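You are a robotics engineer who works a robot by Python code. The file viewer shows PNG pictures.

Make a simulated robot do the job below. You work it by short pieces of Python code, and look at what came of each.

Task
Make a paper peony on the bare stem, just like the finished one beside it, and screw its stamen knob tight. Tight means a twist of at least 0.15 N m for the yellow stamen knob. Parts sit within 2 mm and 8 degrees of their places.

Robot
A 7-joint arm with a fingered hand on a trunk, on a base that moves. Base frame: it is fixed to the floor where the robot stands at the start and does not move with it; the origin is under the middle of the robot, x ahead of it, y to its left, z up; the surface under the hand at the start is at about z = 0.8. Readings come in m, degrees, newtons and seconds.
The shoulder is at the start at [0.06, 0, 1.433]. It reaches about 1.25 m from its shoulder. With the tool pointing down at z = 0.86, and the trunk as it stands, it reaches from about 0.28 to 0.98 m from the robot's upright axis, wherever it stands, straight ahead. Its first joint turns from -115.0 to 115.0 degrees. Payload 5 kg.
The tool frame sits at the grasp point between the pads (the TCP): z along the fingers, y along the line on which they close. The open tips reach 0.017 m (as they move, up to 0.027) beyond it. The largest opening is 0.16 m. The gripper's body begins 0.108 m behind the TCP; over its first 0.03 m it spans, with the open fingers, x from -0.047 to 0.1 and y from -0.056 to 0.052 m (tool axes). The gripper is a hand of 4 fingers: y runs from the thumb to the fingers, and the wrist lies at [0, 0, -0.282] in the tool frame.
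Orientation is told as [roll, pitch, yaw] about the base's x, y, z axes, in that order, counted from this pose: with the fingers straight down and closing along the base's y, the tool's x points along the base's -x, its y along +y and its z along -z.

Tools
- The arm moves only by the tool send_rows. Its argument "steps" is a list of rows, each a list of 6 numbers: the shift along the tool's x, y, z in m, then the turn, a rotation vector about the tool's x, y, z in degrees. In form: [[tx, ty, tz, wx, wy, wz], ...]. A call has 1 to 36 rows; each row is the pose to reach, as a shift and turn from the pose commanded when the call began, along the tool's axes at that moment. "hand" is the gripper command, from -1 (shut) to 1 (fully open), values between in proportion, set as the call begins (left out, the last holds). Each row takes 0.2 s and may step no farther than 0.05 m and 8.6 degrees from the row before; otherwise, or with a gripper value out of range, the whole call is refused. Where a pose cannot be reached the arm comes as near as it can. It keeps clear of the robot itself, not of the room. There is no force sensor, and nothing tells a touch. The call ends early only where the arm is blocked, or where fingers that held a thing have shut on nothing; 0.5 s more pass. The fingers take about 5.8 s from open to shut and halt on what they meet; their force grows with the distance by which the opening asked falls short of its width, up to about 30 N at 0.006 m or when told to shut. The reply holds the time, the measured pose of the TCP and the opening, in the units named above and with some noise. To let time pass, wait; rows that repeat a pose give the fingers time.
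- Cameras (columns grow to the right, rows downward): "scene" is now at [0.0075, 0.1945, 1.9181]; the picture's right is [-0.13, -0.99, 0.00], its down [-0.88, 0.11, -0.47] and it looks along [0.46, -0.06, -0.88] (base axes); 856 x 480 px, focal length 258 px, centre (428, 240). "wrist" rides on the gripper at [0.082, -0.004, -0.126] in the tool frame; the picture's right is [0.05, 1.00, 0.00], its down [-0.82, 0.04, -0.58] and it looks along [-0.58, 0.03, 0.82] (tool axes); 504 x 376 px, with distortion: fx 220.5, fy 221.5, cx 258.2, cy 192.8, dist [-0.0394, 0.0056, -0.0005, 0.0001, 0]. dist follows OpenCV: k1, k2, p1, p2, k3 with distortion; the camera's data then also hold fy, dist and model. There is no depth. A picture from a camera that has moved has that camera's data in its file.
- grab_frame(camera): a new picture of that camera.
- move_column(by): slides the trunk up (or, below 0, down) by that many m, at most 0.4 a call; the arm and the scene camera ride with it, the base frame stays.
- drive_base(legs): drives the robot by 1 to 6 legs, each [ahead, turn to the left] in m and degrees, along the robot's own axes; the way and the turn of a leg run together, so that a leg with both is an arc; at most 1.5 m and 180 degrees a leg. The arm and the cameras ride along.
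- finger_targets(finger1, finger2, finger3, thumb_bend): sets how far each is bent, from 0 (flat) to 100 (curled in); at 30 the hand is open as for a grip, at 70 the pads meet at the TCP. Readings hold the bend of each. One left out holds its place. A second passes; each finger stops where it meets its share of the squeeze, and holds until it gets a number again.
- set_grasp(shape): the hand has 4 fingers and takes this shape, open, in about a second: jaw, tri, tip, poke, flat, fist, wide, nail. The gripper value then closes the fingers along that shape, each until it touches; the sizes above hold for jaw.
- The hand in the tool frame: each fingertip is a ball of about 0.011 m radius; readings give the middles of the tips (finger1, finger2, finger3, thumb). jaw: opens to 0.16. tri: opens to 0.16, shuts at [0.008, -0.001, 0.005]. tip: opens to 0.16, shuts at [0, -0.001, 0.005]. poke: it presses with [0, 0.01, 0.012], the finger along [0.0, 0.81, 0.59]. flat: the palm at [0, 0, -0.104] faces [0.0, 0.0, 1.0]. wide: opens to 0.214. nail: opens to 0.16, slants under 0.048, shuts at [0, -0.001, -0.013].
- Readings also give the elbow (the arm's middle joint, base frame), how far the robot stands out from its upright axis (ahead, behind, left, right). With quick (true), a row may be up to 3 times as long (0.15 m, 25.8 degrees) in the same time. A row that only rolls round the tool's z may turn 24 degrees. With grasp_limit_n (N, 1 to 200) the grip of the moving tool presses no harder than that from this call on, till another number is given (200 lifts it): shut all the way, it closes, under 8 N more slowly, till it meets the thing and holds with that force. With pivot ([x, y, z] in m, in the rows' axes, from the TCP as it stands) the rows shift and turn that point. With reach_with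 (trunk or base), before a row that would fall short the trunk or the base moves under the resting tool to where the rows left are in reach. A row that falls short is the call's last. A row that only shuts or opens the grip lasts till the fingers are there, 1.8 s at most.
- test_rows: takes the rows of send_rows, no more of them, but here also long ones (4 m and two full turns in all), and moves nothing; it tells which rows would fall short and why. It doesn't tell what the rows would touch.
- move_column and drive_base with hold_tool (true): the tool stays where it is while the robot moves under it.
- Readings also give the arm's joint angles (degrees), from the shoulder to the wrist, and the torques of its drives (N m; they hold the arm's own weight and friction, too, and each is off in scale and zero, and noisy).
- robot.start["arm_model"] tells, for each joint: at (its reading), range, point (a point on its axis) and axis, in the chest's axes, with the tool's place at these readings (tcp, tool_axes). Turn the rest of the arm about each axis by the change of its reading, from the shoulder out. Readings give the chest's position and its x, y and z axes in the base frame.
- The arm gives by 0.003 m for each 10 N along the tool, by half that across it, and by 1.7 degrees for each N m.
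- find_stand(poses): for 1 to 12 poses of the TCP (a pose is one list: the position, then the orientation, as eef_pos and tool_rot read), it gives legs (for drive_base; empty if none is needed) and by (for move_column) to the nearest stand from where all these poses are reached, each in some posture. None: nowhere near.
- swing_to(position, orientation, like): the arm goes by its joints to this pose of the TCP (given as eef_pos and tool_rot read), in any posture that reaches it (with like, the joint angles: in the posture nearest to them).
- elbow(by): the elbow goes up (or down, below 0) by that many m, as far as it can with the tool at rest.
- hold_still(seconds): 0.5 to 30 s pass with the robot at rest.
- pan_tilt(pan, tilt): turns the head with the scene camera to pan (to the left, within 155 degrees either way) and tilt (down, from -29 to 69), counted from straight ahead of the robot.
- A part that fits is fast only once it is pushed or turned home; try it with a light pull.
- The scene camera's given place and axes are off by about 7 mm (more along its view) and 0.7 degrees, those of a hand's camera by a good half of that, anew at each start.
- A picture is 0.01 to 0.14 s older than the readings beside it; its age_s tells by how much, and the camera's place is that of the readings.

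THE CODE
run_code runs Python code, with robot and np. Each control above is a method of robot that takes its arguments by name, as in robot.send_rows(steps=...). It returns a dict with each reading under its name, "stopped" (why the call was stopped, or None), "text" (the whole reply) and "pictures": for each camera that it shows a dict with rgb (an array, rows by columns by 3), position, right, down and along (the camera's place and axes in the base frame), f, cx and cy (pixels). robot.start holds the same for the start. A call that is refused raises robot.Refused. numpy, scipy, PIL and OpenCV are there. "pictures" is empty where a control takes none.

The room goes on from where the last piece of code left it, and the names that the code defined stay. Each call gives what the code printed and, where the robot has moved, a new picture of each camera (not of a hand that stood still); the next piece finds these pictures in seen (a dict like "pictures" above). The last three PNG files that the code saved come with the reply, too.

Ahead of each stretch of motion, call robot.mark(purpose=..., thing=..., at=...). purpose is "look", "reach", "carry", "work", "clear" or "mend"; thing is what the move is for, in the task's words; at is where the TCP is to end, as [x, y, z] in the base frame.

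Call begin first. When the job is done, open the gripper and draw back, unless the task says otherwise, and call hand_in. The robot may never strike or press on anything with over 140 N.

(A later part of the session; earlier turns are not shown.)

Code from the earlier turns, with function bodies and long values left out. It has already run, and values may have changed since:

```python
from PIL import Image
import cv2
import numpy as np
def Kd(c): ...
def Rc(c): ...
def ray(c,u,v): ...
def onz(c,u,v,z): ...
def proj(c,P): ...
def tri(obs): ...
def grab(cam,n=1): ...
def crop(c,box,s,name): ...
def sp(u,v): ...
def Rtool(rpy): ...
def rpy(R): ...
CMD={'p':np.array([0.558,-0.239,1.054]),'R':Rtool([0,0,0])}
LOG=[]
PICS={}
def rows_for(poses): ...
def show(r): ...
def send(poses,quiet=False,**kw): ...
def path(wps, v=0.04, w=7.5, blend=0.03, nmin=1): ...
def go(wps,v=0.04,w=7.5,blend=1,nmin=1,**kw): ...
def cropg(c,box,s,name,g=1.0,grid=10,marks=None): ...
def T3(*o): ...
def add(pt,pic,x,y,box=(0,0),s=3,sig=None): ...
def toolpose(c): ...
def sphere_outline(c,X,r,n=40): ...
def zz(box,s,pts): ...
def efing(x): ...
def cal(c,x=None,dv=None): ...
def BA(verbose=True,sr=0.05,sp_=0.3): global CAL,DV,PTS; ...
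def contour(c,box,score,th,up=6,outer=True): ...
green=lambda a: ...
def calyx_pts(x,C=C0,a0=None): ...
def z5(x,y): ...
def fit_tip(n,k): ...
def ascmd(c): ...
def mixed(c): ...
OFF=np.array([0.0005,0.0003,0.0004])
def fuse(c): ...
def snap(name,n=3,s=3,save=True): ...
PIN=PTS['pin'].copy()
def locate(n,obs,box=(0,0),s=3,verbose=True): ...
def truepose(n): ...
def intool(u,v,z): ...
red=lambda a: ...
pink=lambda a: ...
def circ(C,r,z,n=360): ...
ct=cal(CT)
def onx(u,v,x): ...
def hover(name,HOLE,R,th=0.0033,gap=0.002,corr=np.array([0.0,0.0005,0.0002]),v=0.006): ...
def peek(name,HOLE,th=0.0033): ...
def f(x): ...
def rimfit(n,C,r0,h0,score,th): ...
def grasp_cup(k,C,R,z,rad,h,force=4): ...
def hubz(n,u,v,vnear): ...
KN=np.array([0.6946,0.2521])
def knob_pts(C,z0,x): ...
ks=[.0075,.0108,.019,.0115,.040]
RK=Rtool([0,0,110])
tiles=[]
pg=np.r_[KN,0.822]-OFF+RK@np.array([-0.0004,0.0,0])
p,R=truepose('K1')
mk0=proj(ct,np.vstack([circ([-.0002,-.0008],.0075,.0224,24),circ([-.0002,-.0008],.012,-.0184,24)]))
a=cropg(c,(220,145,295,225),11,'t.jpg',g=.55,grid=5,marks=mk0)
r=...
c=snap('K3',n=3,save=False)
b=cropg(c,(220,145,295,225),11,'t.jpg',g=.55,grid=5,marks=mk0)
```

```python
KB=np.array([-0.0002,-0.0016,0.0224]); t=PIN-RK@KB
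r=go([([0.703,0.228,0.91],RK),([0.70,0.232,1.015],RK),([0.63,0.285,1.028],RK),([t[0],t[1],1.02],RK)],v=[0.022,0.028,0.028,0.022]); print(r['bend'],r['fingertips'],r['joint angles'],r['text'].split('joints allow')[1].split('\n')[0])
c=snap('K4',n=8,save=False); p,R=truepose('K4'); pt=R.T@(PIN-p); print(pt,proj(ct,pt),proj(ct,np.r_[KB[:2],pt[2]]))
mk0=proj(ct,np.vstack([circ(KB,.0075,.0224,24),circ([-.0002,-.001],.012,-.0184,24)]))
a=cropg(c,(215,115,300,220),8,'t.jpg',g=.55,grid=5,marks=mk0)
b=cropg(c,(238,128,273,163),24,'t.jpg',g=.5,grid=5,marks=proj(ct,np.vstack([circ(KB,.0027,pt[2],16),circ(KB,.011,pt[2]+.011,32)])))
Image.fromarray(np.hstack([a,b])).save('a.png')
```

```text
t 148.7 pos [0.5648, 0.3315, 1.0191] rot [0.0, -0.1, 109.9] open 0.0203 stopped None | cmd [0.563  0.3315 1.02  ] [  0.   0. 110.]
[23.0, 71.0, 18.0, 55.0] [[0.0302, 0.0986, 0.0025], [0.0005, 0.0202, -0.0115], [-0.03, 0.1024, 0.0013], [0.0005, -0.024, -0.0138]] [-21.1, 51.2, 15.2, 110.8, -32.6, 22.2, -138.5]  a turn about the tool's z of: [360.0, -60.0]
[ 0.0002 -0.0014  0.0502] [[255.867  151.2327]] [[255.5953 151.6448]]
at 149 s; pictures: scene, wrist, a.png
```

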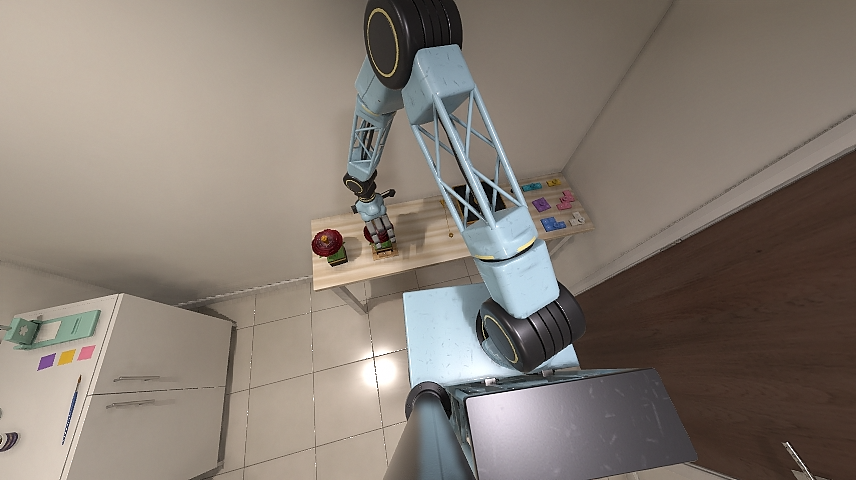

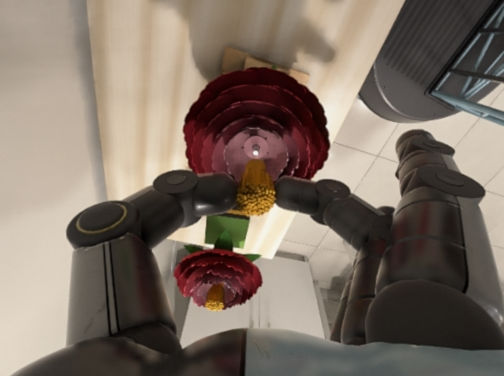

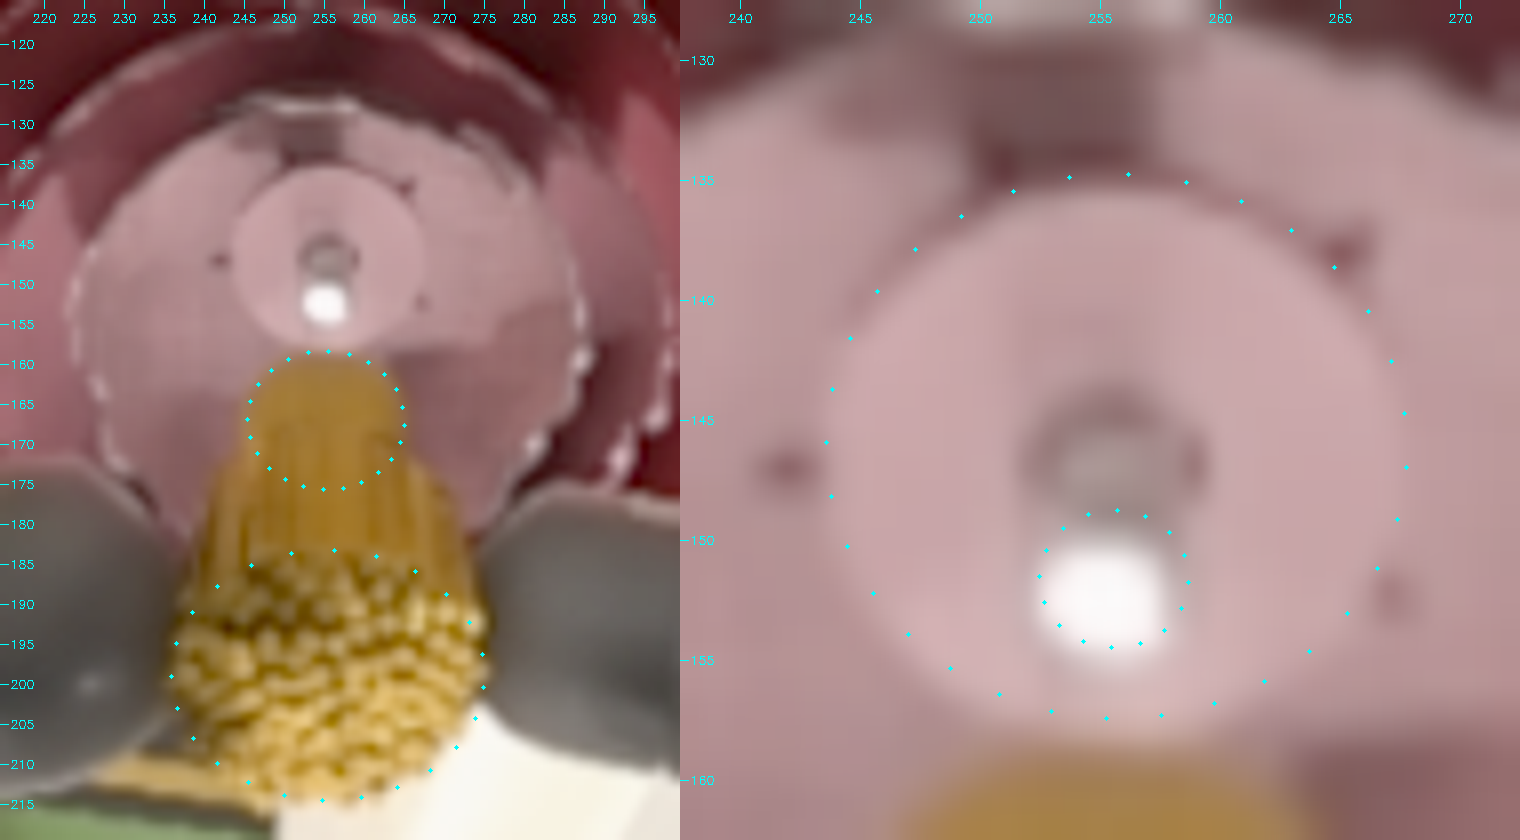

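```python
cK=cal('K4'); PK=onz(cK,255.1,152.4,.970); SL=[onz(cK,u,v,.956)-PK for u,v in ((242,147),(265.2,138),(267.2,152.3))]; HB=onz(cK,255.5,146.8,.959)-PK
p0=CMD['p']+RK@np.array([-0.0007,-0.0004,0]); p0[2]=0.994
ps=path([(p0,RK)],v=0.006); r=send(ps+ps[-1:]); print(r['joint torques'])
def kview(n,zk=None):
    c=snap(n,n=8,save=False); p,R=truepose(n); pt=R.T@(PIN-p); print('pin in tool',pt)
    w=np.r_[KB[:2],pt[2]]
    a=cropg(c,(215,125,300,230),8,'t.jpg',g=.55,grid=5,marks=mk0)
    b=cropg(c,(235,140,277,182),20,'t.jpg',g=.5,grid=5,marks=proj(ct,np.vstack([[w+R.T@s for s in SL],circ(w+R.T@HB,.011,pt[2]+.011,32)])))
    Image.fromarray(np.hstack([a,b])).save('a.png'); return c
c=kview('K5')
```

```text
t 150.9 pos [0.5641, 0.3321, 0.9931] rot [0.1, -0.2, 109.9] open 0.0203 stopped None | cmd [0.5631 0.3323 0.994 ] [  0.   0. 110.]
[-0.05, -42.97, 7.41, -5.99, -0.42, 0.78, 0.21]
pin in tool [ 0.0005 -0.0009  0.0236]
at 151 s; pictures: scene, wrist, a.png
```

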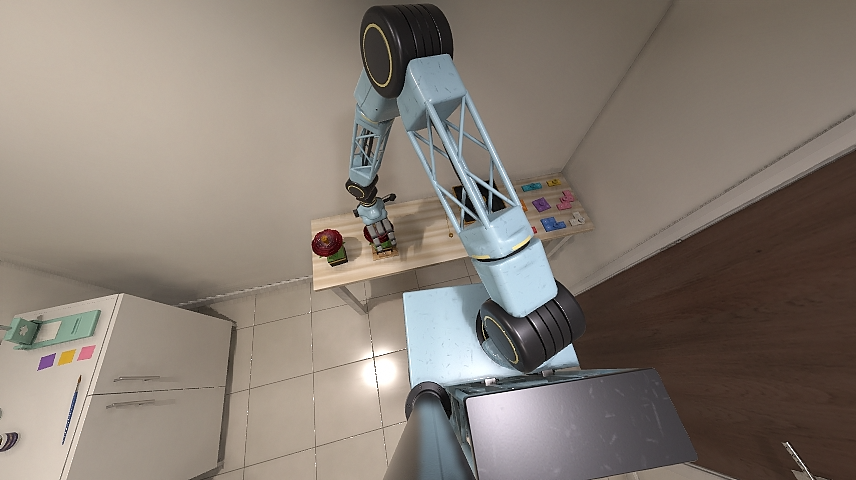

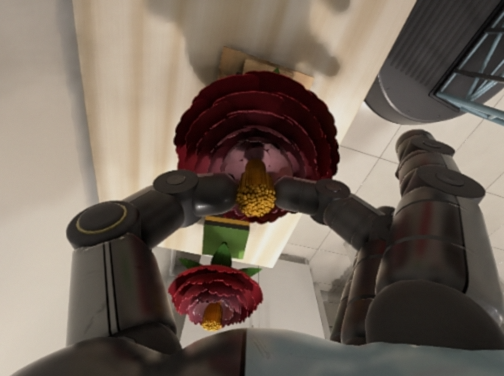

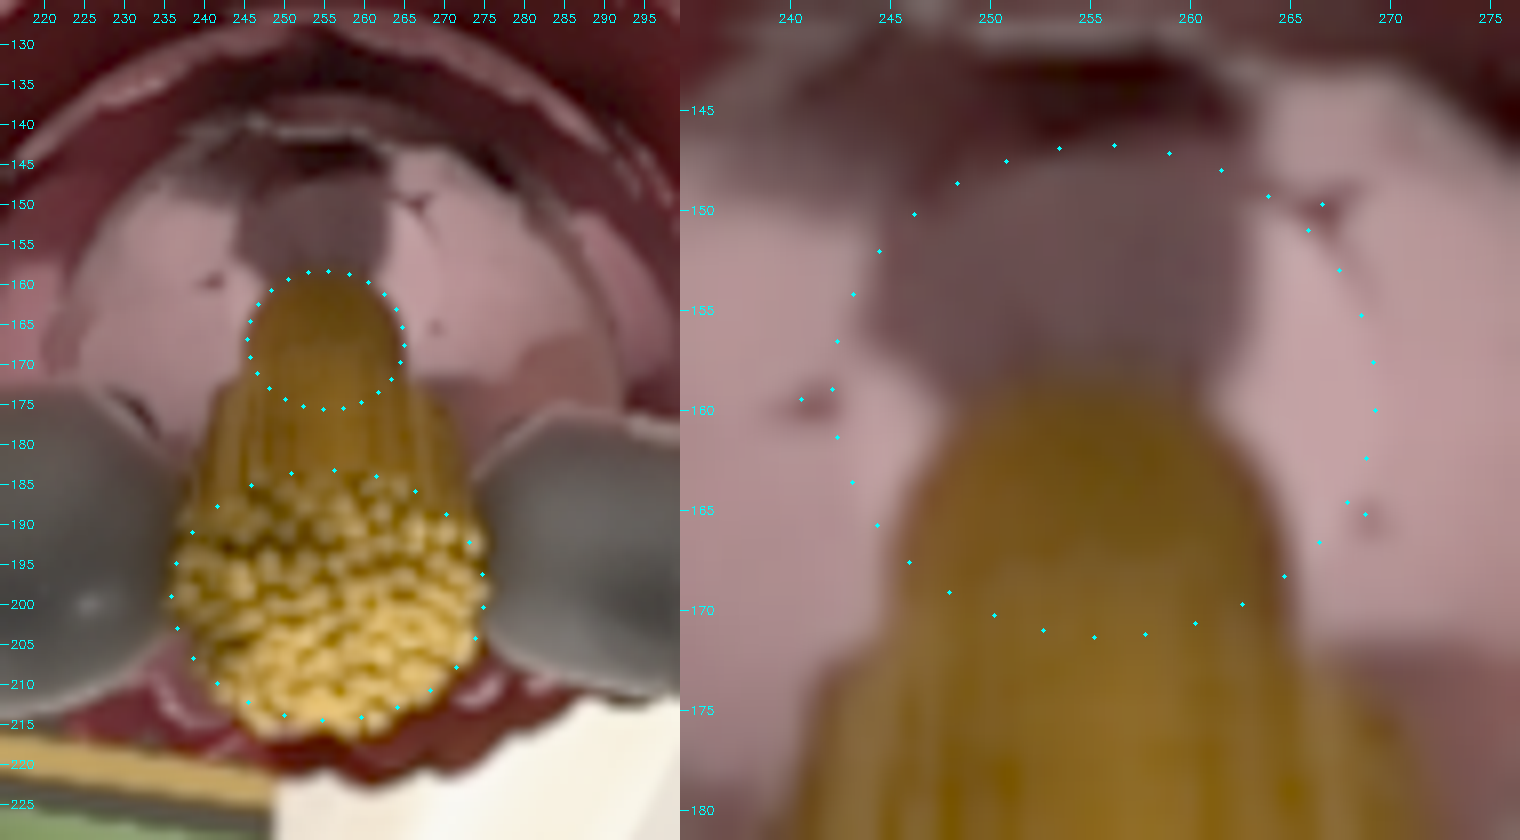

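```python
p0=CMD['p']+RK@np.array([-0.0002,0,0])
r=send([(p0-[0,0,d],RK) for d in (.001,.002,.003,.0033,.0033)]); print(r['joint torques'],r['fingertips'])
c=kview('K6')
```

```text
t 152.0 pos [0.5642, 0.3335, 0.9903] rot [0.1, -0.2, 110.0] open 0.0203 stopped None | cmd [0.563  0.3324 0.9907] [  0.   0. 110.]
[0.07, -44.28, 6.99, -5.21, -0.41, 0.78, 0.23] [[0.0302, 0.0986, 0.0025], [0.0005, 0.0202, -0.0115], [-0.03, 0.1024, 0.0013], [0.0005, -0.024, -0.0138]]
pin in tool [ 0.0013 -0.0014  0.0215]
at 152 s; pictures: scene, wrist, a.png
```

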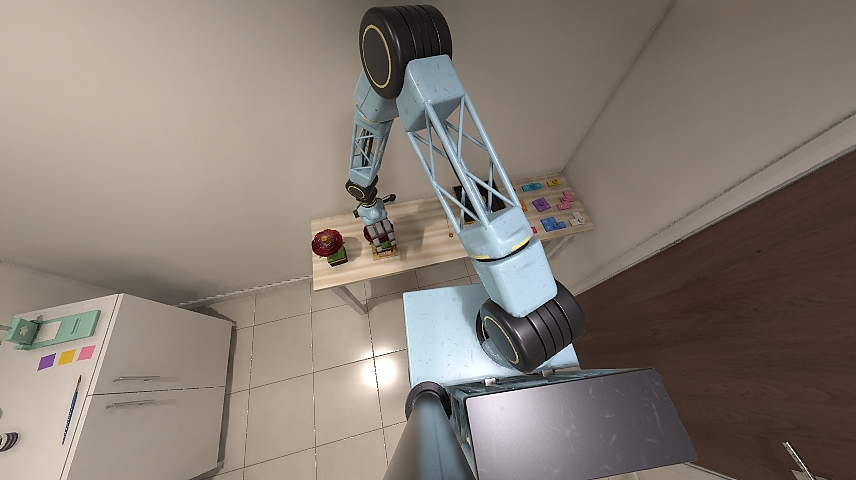

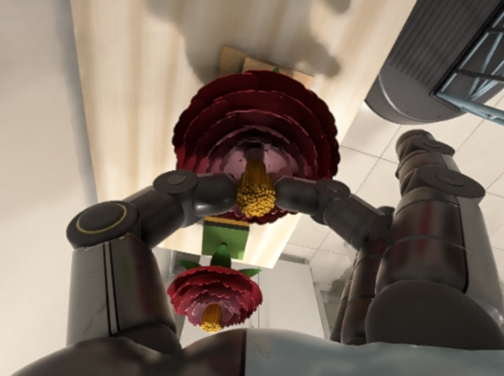

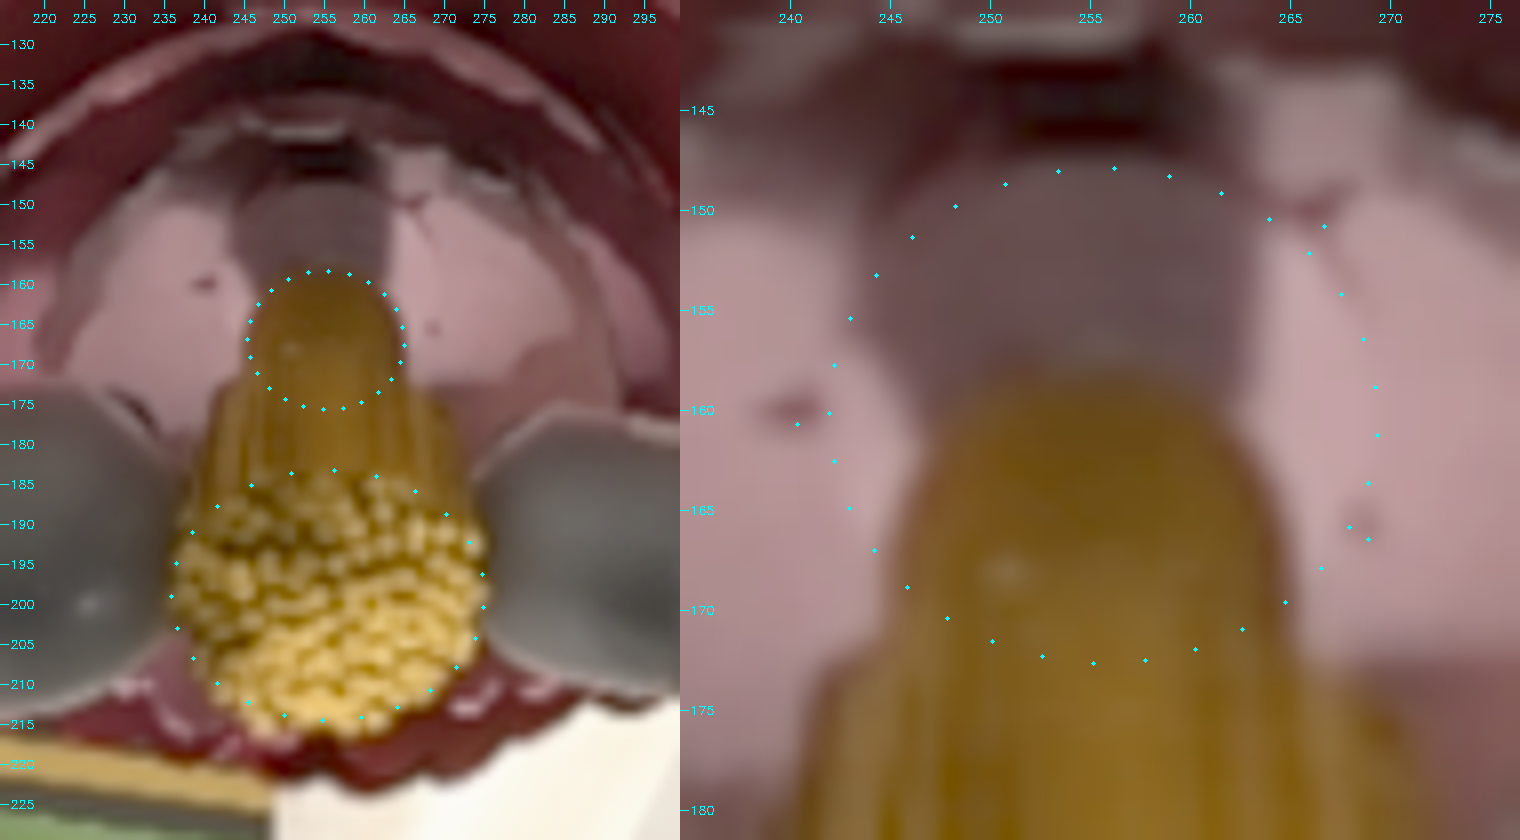

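```python
p0=CMD['p']+RK@np.array([0.0007,-0.0002,0])
r=send([(p0-[0,0,d],RK) for d in (.0003,.0012,.002,.002)]); print(r['joint torques'],r['fingertips'])
c=kview('K7')
```

```text
t 152.9 pos [0.5641, 0.3334, 0.989] rot [0.1, -0.2, 110.0] open 0.0203 stopped None | cmd [0.5635 0.3319 0.9887] [  0.   0. 110.]
[0.44, -43.37, 6.48, -5.76, -0.39, 0.82, 0.17] [[0.0302, 0.0986, 0.0025], [0.0005, 0.0202, -0.0115], [-0.03, 0.1024, 0.0013], [0.0005, -0.024, -0.0138]]
pin in tool [ 0.0003 -0.0009  0.0189]
at 153 s; pictures: scene, wrist, a.png
```

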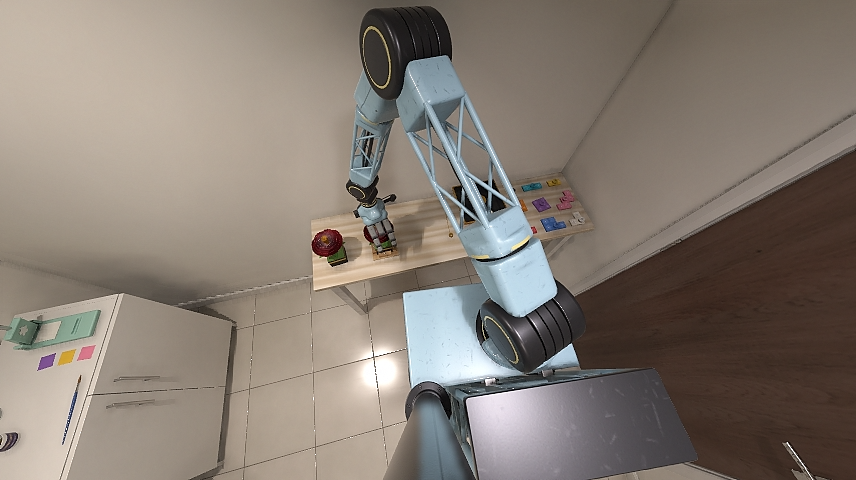

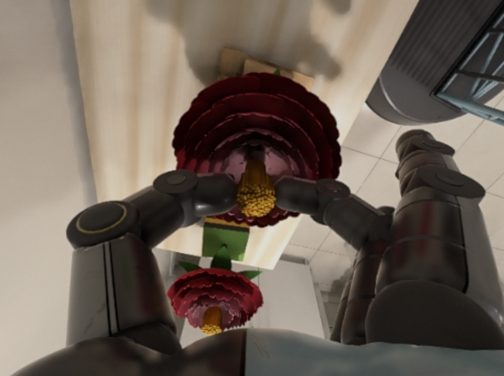

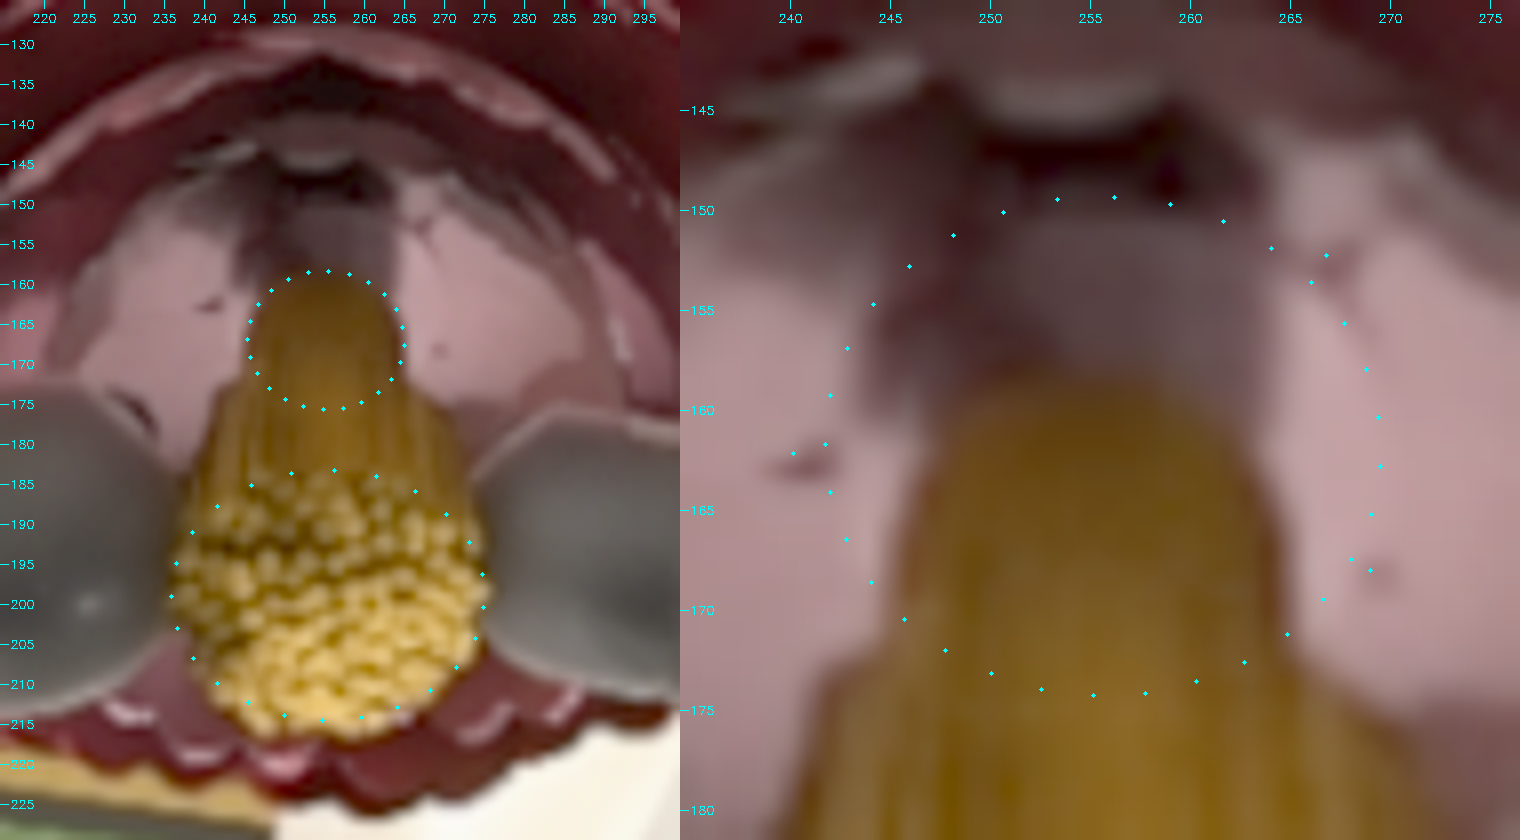

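```python
p0=CMD['p']+RK@np.array([-0.0003,0.0001,0])
r=send([(p0-[0,0,d],RK) for d in (.001,.002,.002)]); print(r['joint torques'],r['fingertips'])
c=kview('K8')
```

```text
t 153.6 pos [0.5638, 0.3329, 0.9854] rot [0.1, -0.2, 110.0] open 0.0203 stopped None | cmd [0.5633 0.3321 0.9867] [  0.   0. 110.]
[-0.85, -43.78, 5.39, -6.2, -0.59, 0.62, 0.18] [[0.0302, 0.0986, 0.0025], [0.0005, 0.0202, -0.0115], [-0.03, 0.1024, 0.0013], [0.0005, -0.024, -0.0138]]
pin in tool [ 0.0001 -0.0005  0.0164]
at 154 s; pictures: scene, wrist, a.png
```

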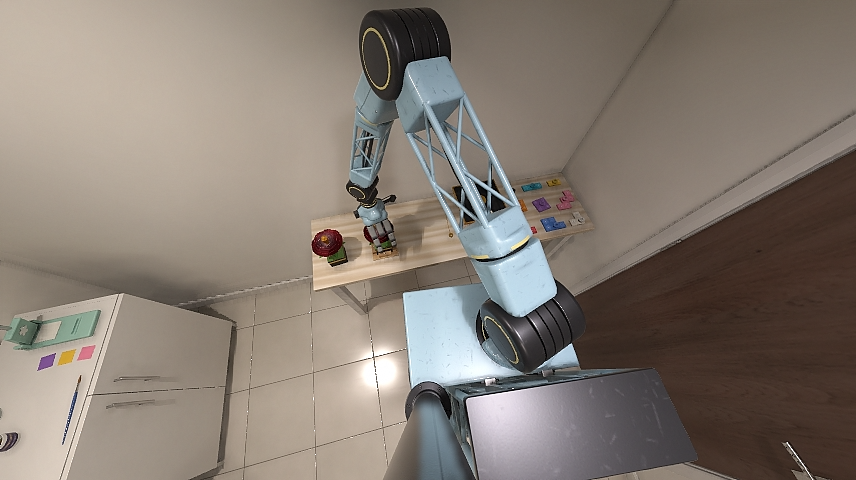

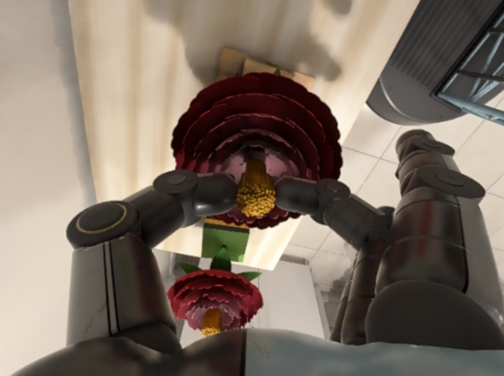

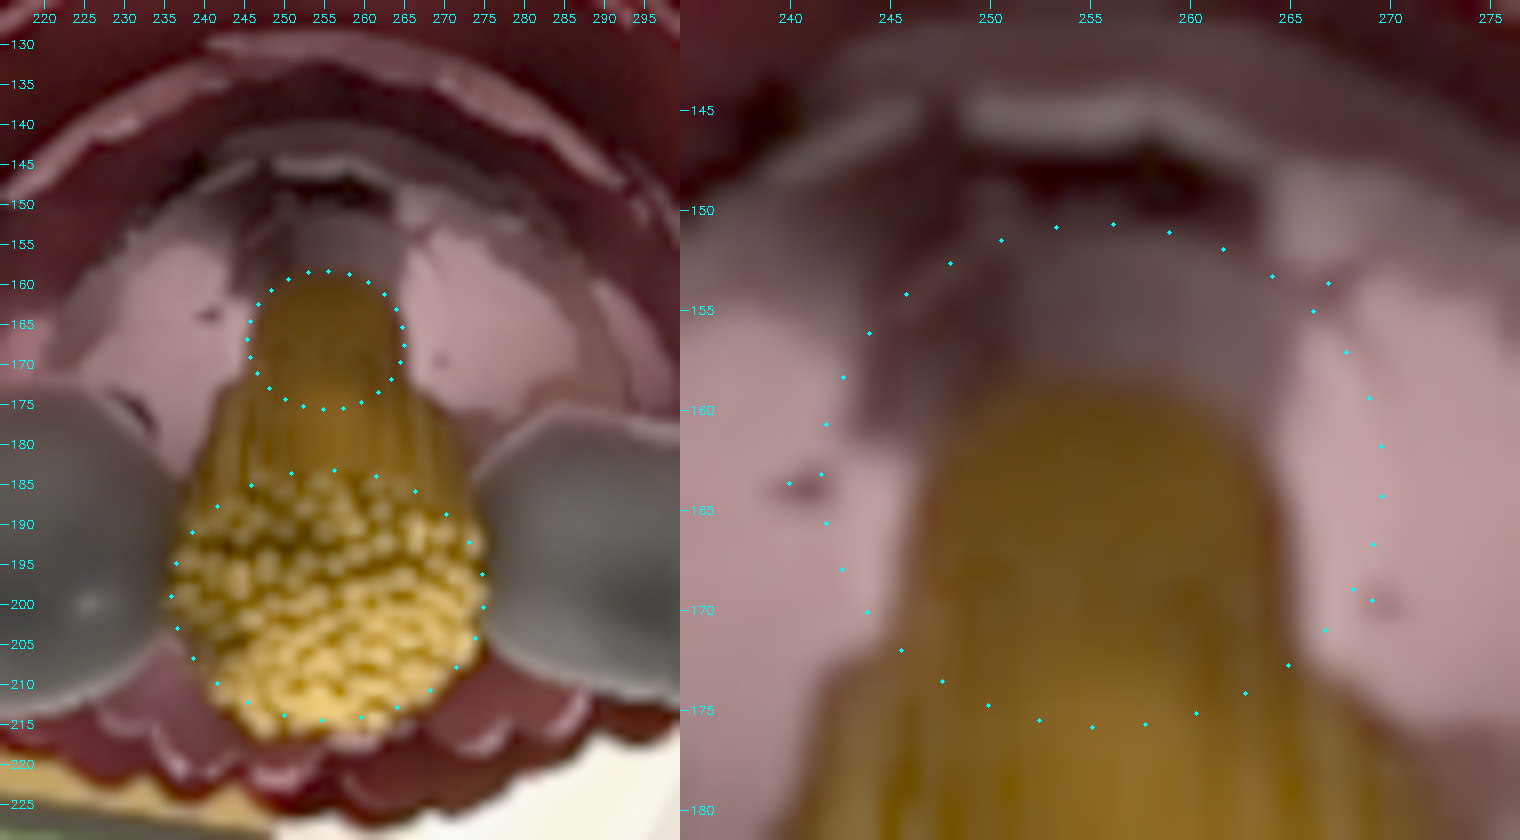

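```python
p0=CMD['p']+RK@np.array([-0.0001,0.0002,0])
r=send([(p0-[0,0,d],RK) for d in (.001,.0017,.0017)]); print(r['joint torques'],r['fingertips'])
c=kview('K9')
```

```text
t 154.3 pos [0.5642, 0.3317, 0.9849] rot [0.0, -0.2, 109.9] open 0.0203 stopped None | cmd [0.563  0.3321 0.985 ] [  0.   0. 110.]
[-0.71, -43.58, 7.04, -6.86, -0.49, 0.39, 0.24] [[0.0302, 0.0986, 0.0025], [0.0005, 0.0202, -0.0115], [-0.03, 0.1024, 0.0013], [0.0005, -0.024, -0.0138]]
pin in tool [ 0.0003 -0.0012  0.015 ]
at 154 s; pictures: scene, wrist, a.png
```

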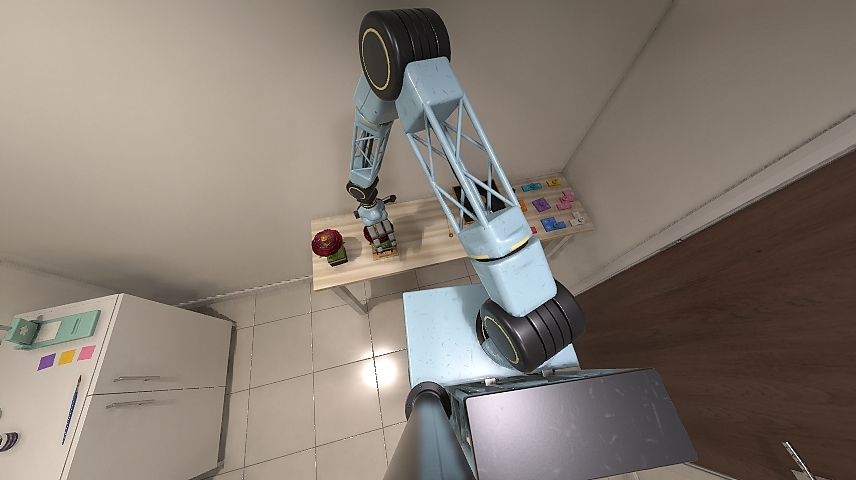

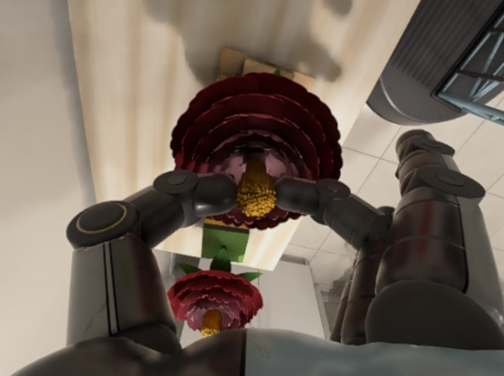

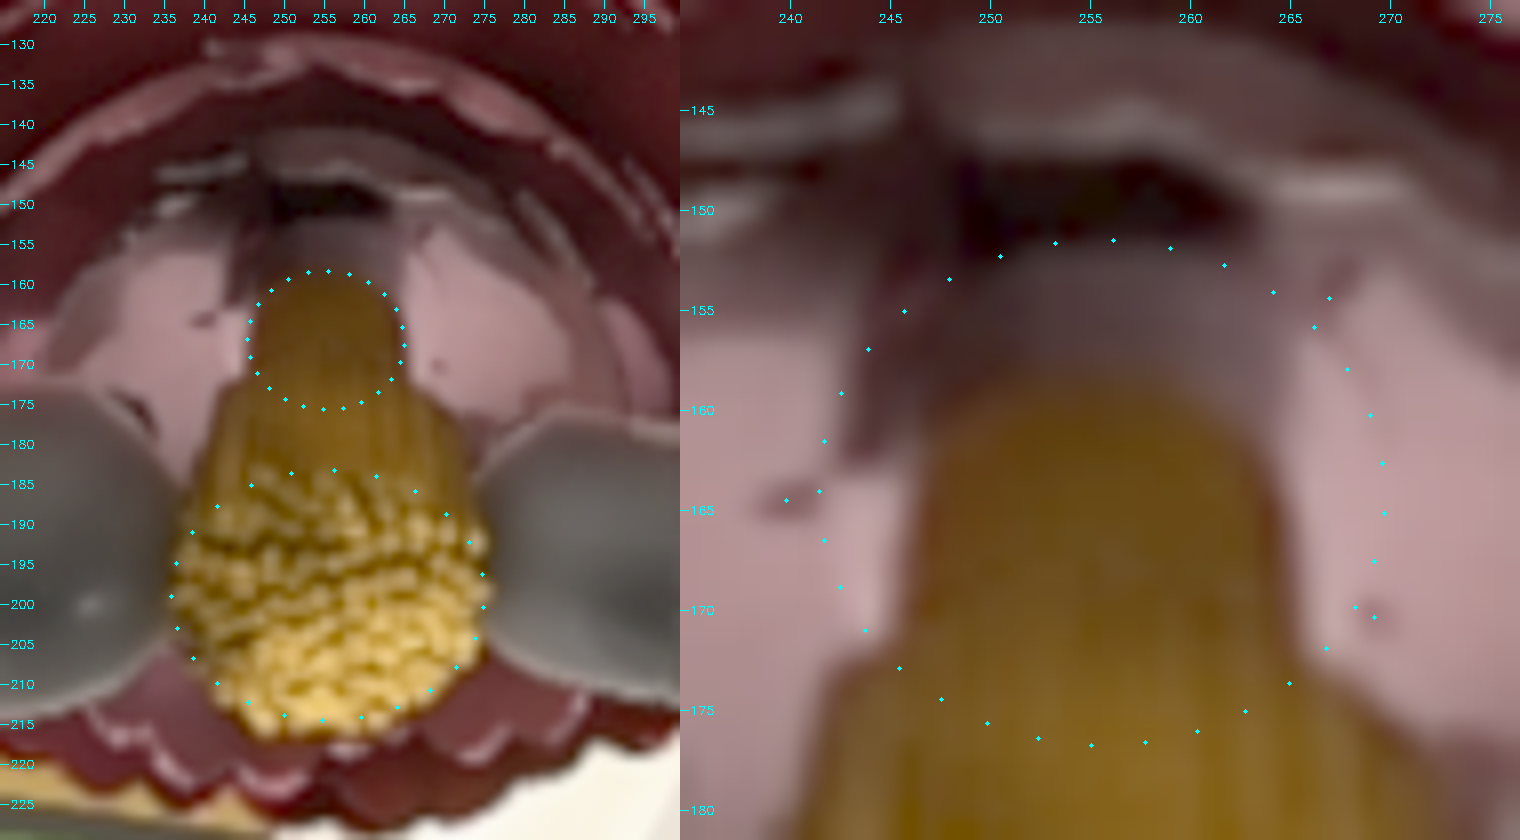

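```python
robot.mark(purpose='work',thing='yellow stamen knob',at=[0.563,0.332,0.986])
p0=CMD['p']+[0,0,0.0012]
r=send([(p0,RK)]*4,hand=-0.64,grasp_limit_n=10); print(r['joint torques'],r['fingertips'])
c=kview('K10')
```

```text
t 155.7 pos [0.5648, 0.3332, 0.9865] rot [0.0, -0.2, 109.9] open 0.029 stopped None | cmd [0.563  0.3321 0.9862] [  0.   0. 110.]
[-0.69, -44.17, 6.26, -4.99, -0.51, 0.71, 0.25] [[0.0306, 0.11, -0.0034], [-0.0004, 0.025, -0.0121], [-0.0302, 0.1095, -0.0022], [-0.0003, -0.0278, -0.0153]]
pin in tool [ 0.0004 -0.0006  0.0158]
at 156 s; pictures: scene, wrist, a.png
```

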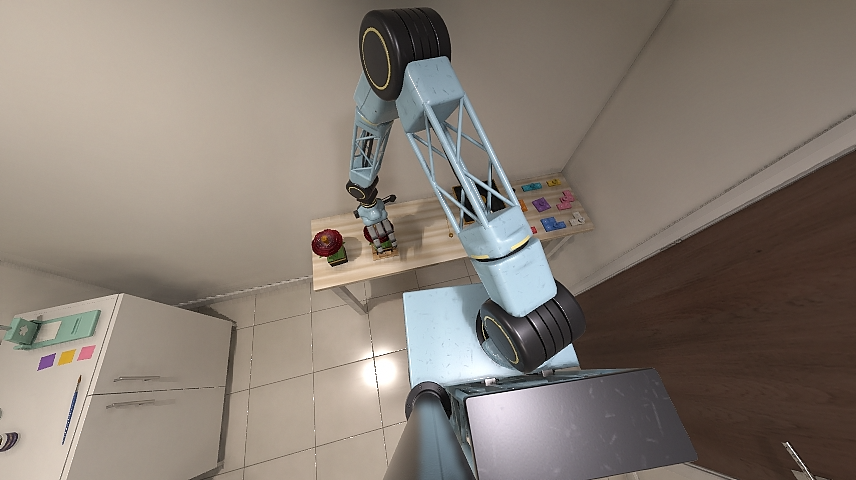

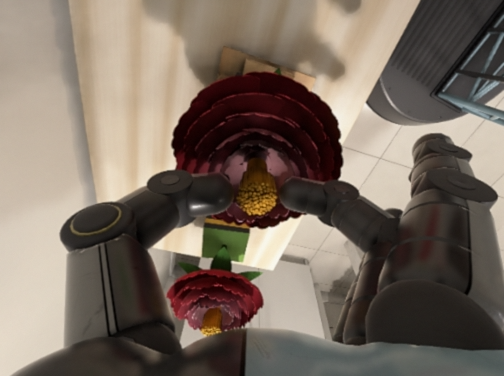

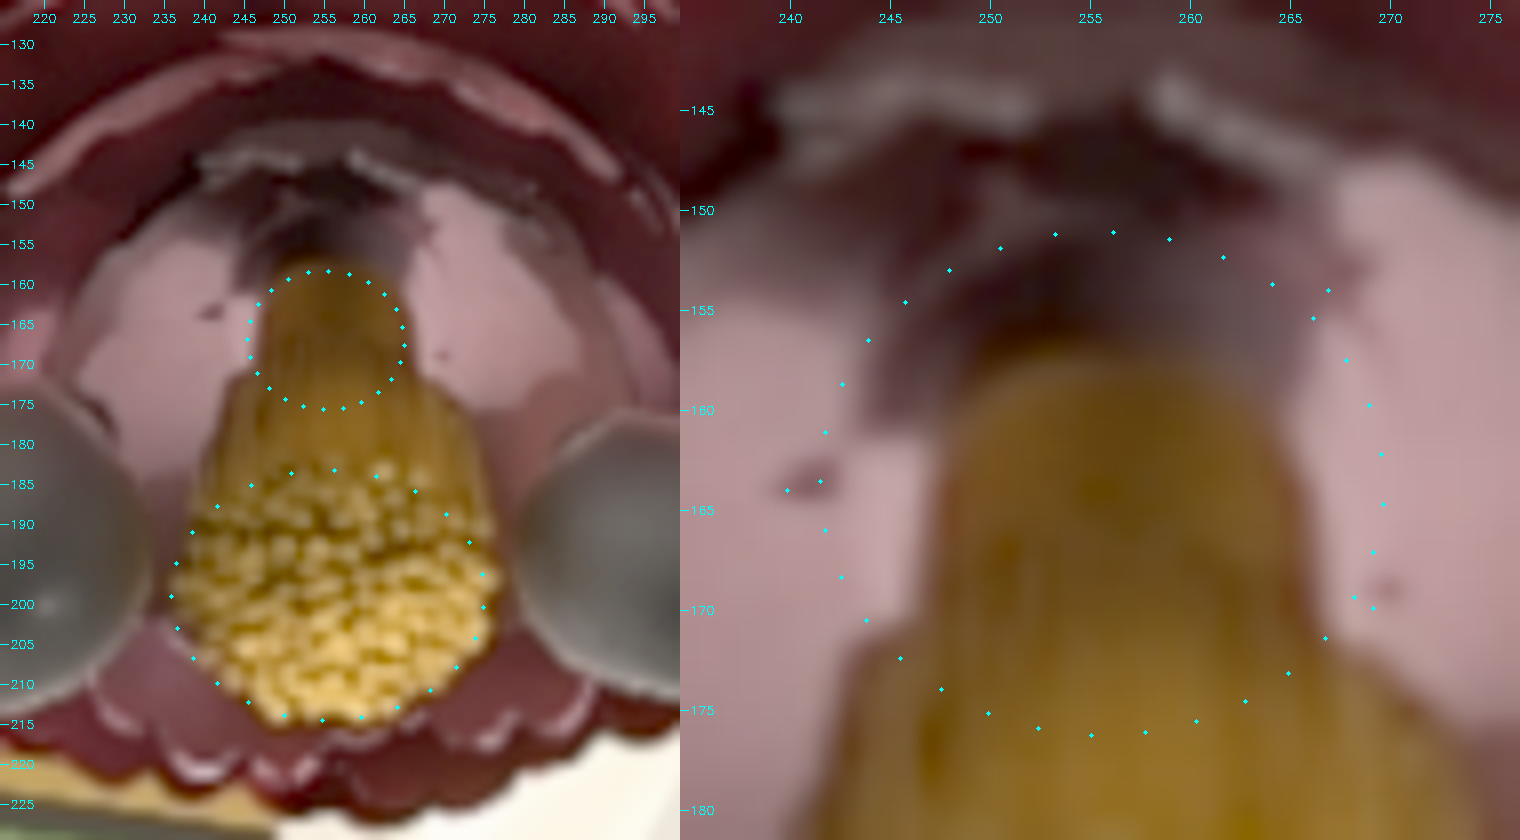

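```python
r=send([(p0,RK)],hand=-1,grasp_limit_n=10); print(r['joint torques'],r['fingertips'])
snap('K11',n=4,save=False)
PV=np.array([0.0001,-0.0007,0]); PSI=110.
AX=CMD['p']+RK@PV
def turn(dpsi,z=None,step=18,**kw):
    global PSI
    n=int(np.ceil(abs(dpsi)/step))+1; z0=CMD['p'][2]; z=z0 if z is None else z
    w=np.ones(n); w[0]=w[-1]=.5; f=np.cumsum(w)/w.sum()
    poses=[];rows=[]
    for k in f:
        R=Rtool([0,0,PSI+dpsi*k]); p=AX-R@PV; p[2]=z0+(z-z0)*k; poses.append((p,R))
        rows.append([float(x) for x in np.r_[CMD['R'].T@(p-CMD['p']),0,0,-dpsi*k]])
    r=robot.send_rows(steps=rows,**kw); CMD['p'],CMD['R']=poses[-1]; PSI+=dpsi; LOG.append((CMD['p'].copy(),CMD['R'].copy(),r)); show(r)
    print('   tq',r['joint torques'],'q',r['joint angles'],'tips',r['fingertips'][1],r['fingertips'][3])
    if r['stopped']: print(r['text'])
    return r
def strip(names,box=(215,125,300,230),s=7):
    Image.fromarray(np.hstack([cropg(PICS[n],box,s,'t.jpg',g=.55,grid=10,marks=mk0) for n in names])).save('a.png')
r=turn(-70,z=0.986,step=14); snap('K12',n=4,save=False)
r=turn(-90,z=0.9857,step=18); snap('K13',n=4,save=False)
strip(['K11','K12','K13'])
```

```text
t 157.0 pos [0.5646, 0.3331, 0.9862] rot [0.0, -0.2, 109.9] open 0.0205 stopped None | cmd [0.563  0.3321 0.9862] [  0.   0. 110.]
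[0.28, -44.6, 6.72, -6.44, -0.48, 0.7, 0.15] [[0.0304, 0.111, -0.0048], [0.0003, 0.0201, -0.012], [-0.0298, 0.1113, -0.0029], [0.0001, -0.0234, -0.0136]]
t 158.7 pos [0.5649, 0.3336, 0.9862] rot [0.2, 0.0, 40.2] open 0.0204 stopped None | cmd [0.5634 0.3329 0.986 ] [ 0.  0. 40.]
   tq [0.51, -43.05, 1.04, -4.76, -0.67, 0.85, 0.17] q [-31.8, 53.5, 1.9, 109.4, -4.3, 17.2, -93.1] tips [0.0003, 0.0201, -0.012] [0.0001, -0.0234, -0.0136]
t 160.4 pos [0.5647, 0.333, 0.9856] rot [-0.1, 0.2, -50.3] open 0.0204 stopped None | cmd [0.5643 0.3327 0.9857] [  0.   0. -50.]
   tq [0.37, -44.22, -6.18, -4.88, -0.62, 0.49, 0.18] q [-44.3, 54.6, -13.5, 109.3, 34.3, 20.2, -36.1] tips [0.0003, 0.0201, -0.012] [0.0001, -0.0234, -0.0136]
at 160 s; pictures: scene, wrist, a.png
```

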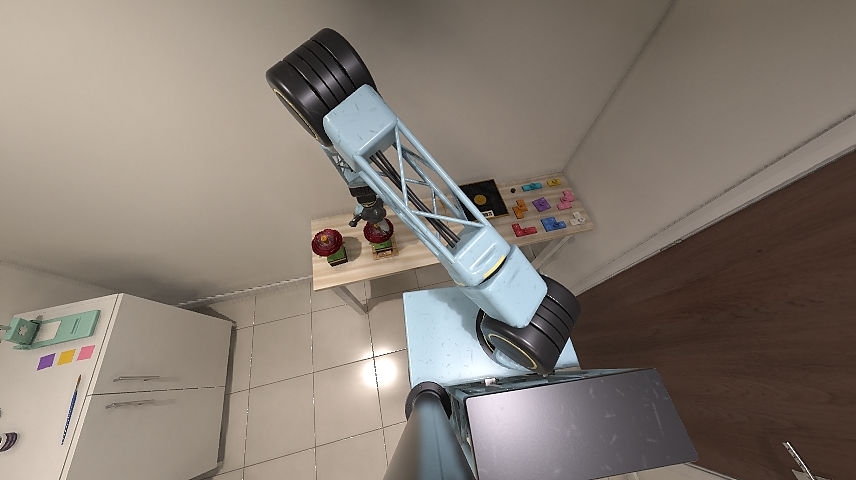

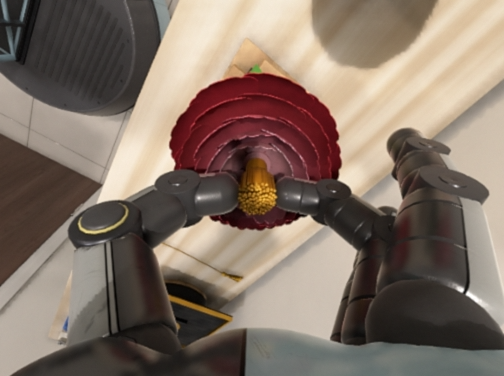

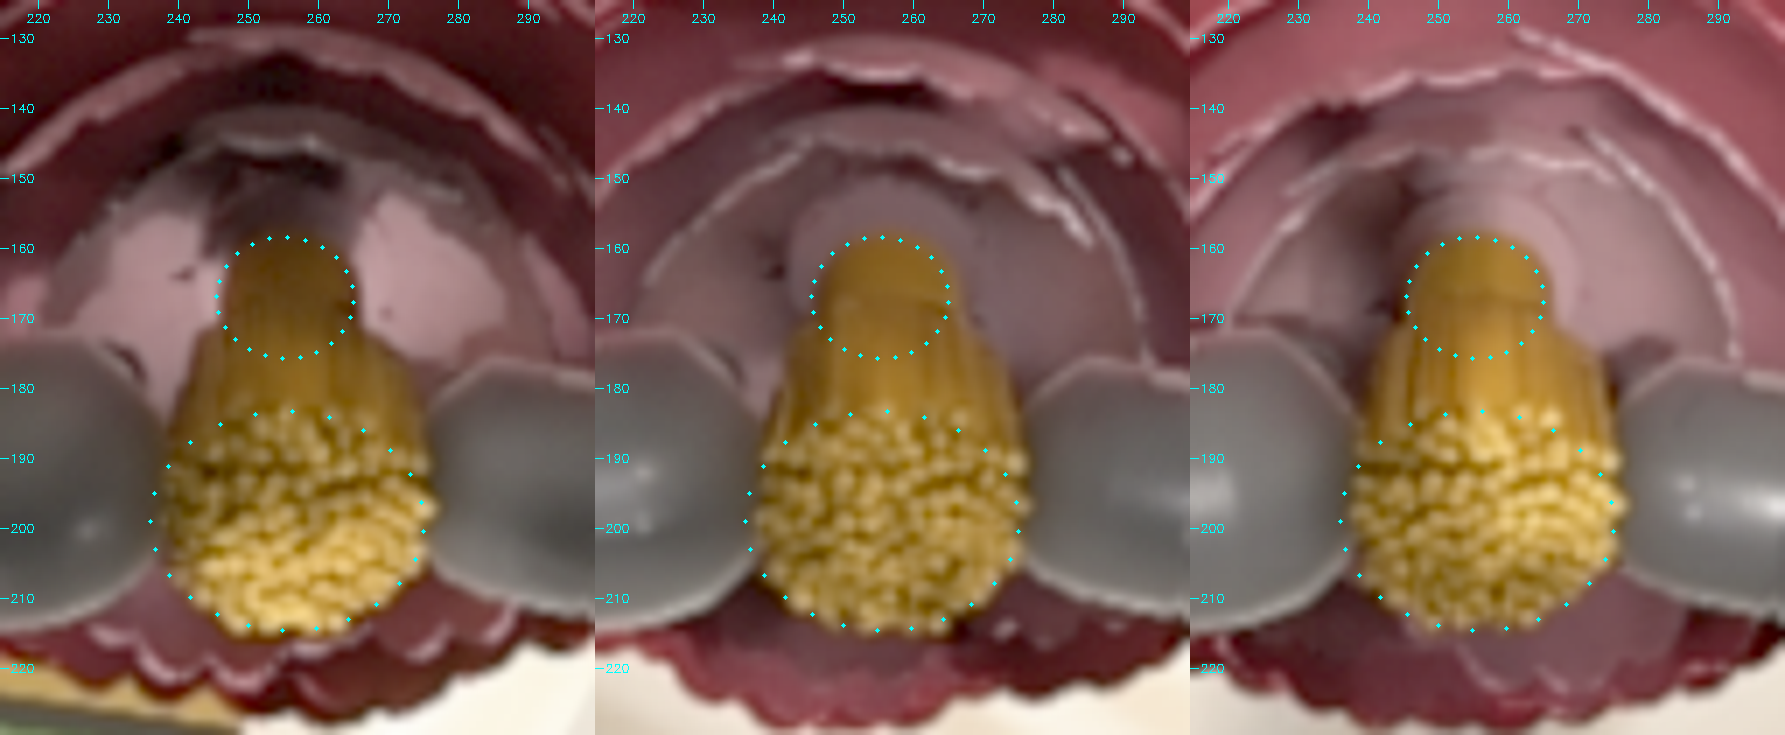

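```python
r=turn(-75,z=0.9856,step=18); snap('K14',n=4,save=False)
r=turn(-70,z=0.9855,step=18); snap('K15',n=4,save=False)
strip(['K13','K14','K15'])
```

```text
t 162.0 pos [0.5649, 0.3326, 0.9858] rot [-0.1, 0.1, -125.4] open 0.0203 stopped None | cmd [0.5642 0.3318 0.9856] [   0.    0. -125.]
   tq [0.82, -42.96, -9.1, -4.46, -0.69, 0.57, 0.15] q [-56.5, 58.5, -28.9, 109.2, 59.2, 28.9, 20.0] tips [0.0003, 0.0201, -0.012] [0.0001, -0.0234, -0.0136]
t 164.0 pos [0.5643, 0.3316, 0.9855] rot [-0.1, -0.1, 165.0] open 0.02 stopped None | cmd [0.5635 0.3316 0.9855] [  0.   0. 165.]
   tq [0.54, -43.24, -14.92, -3.43, -0.75, 0.76, 0.12] q [-64.6, 63.3, -39.6, 109.5, 71.4, 37.1, 82.0] tips [0.0003, 0.0201, -0.012] [0.0001, -0.0234, -0.0136]
at 164 s; pictures: scene, wrist, a.png
```

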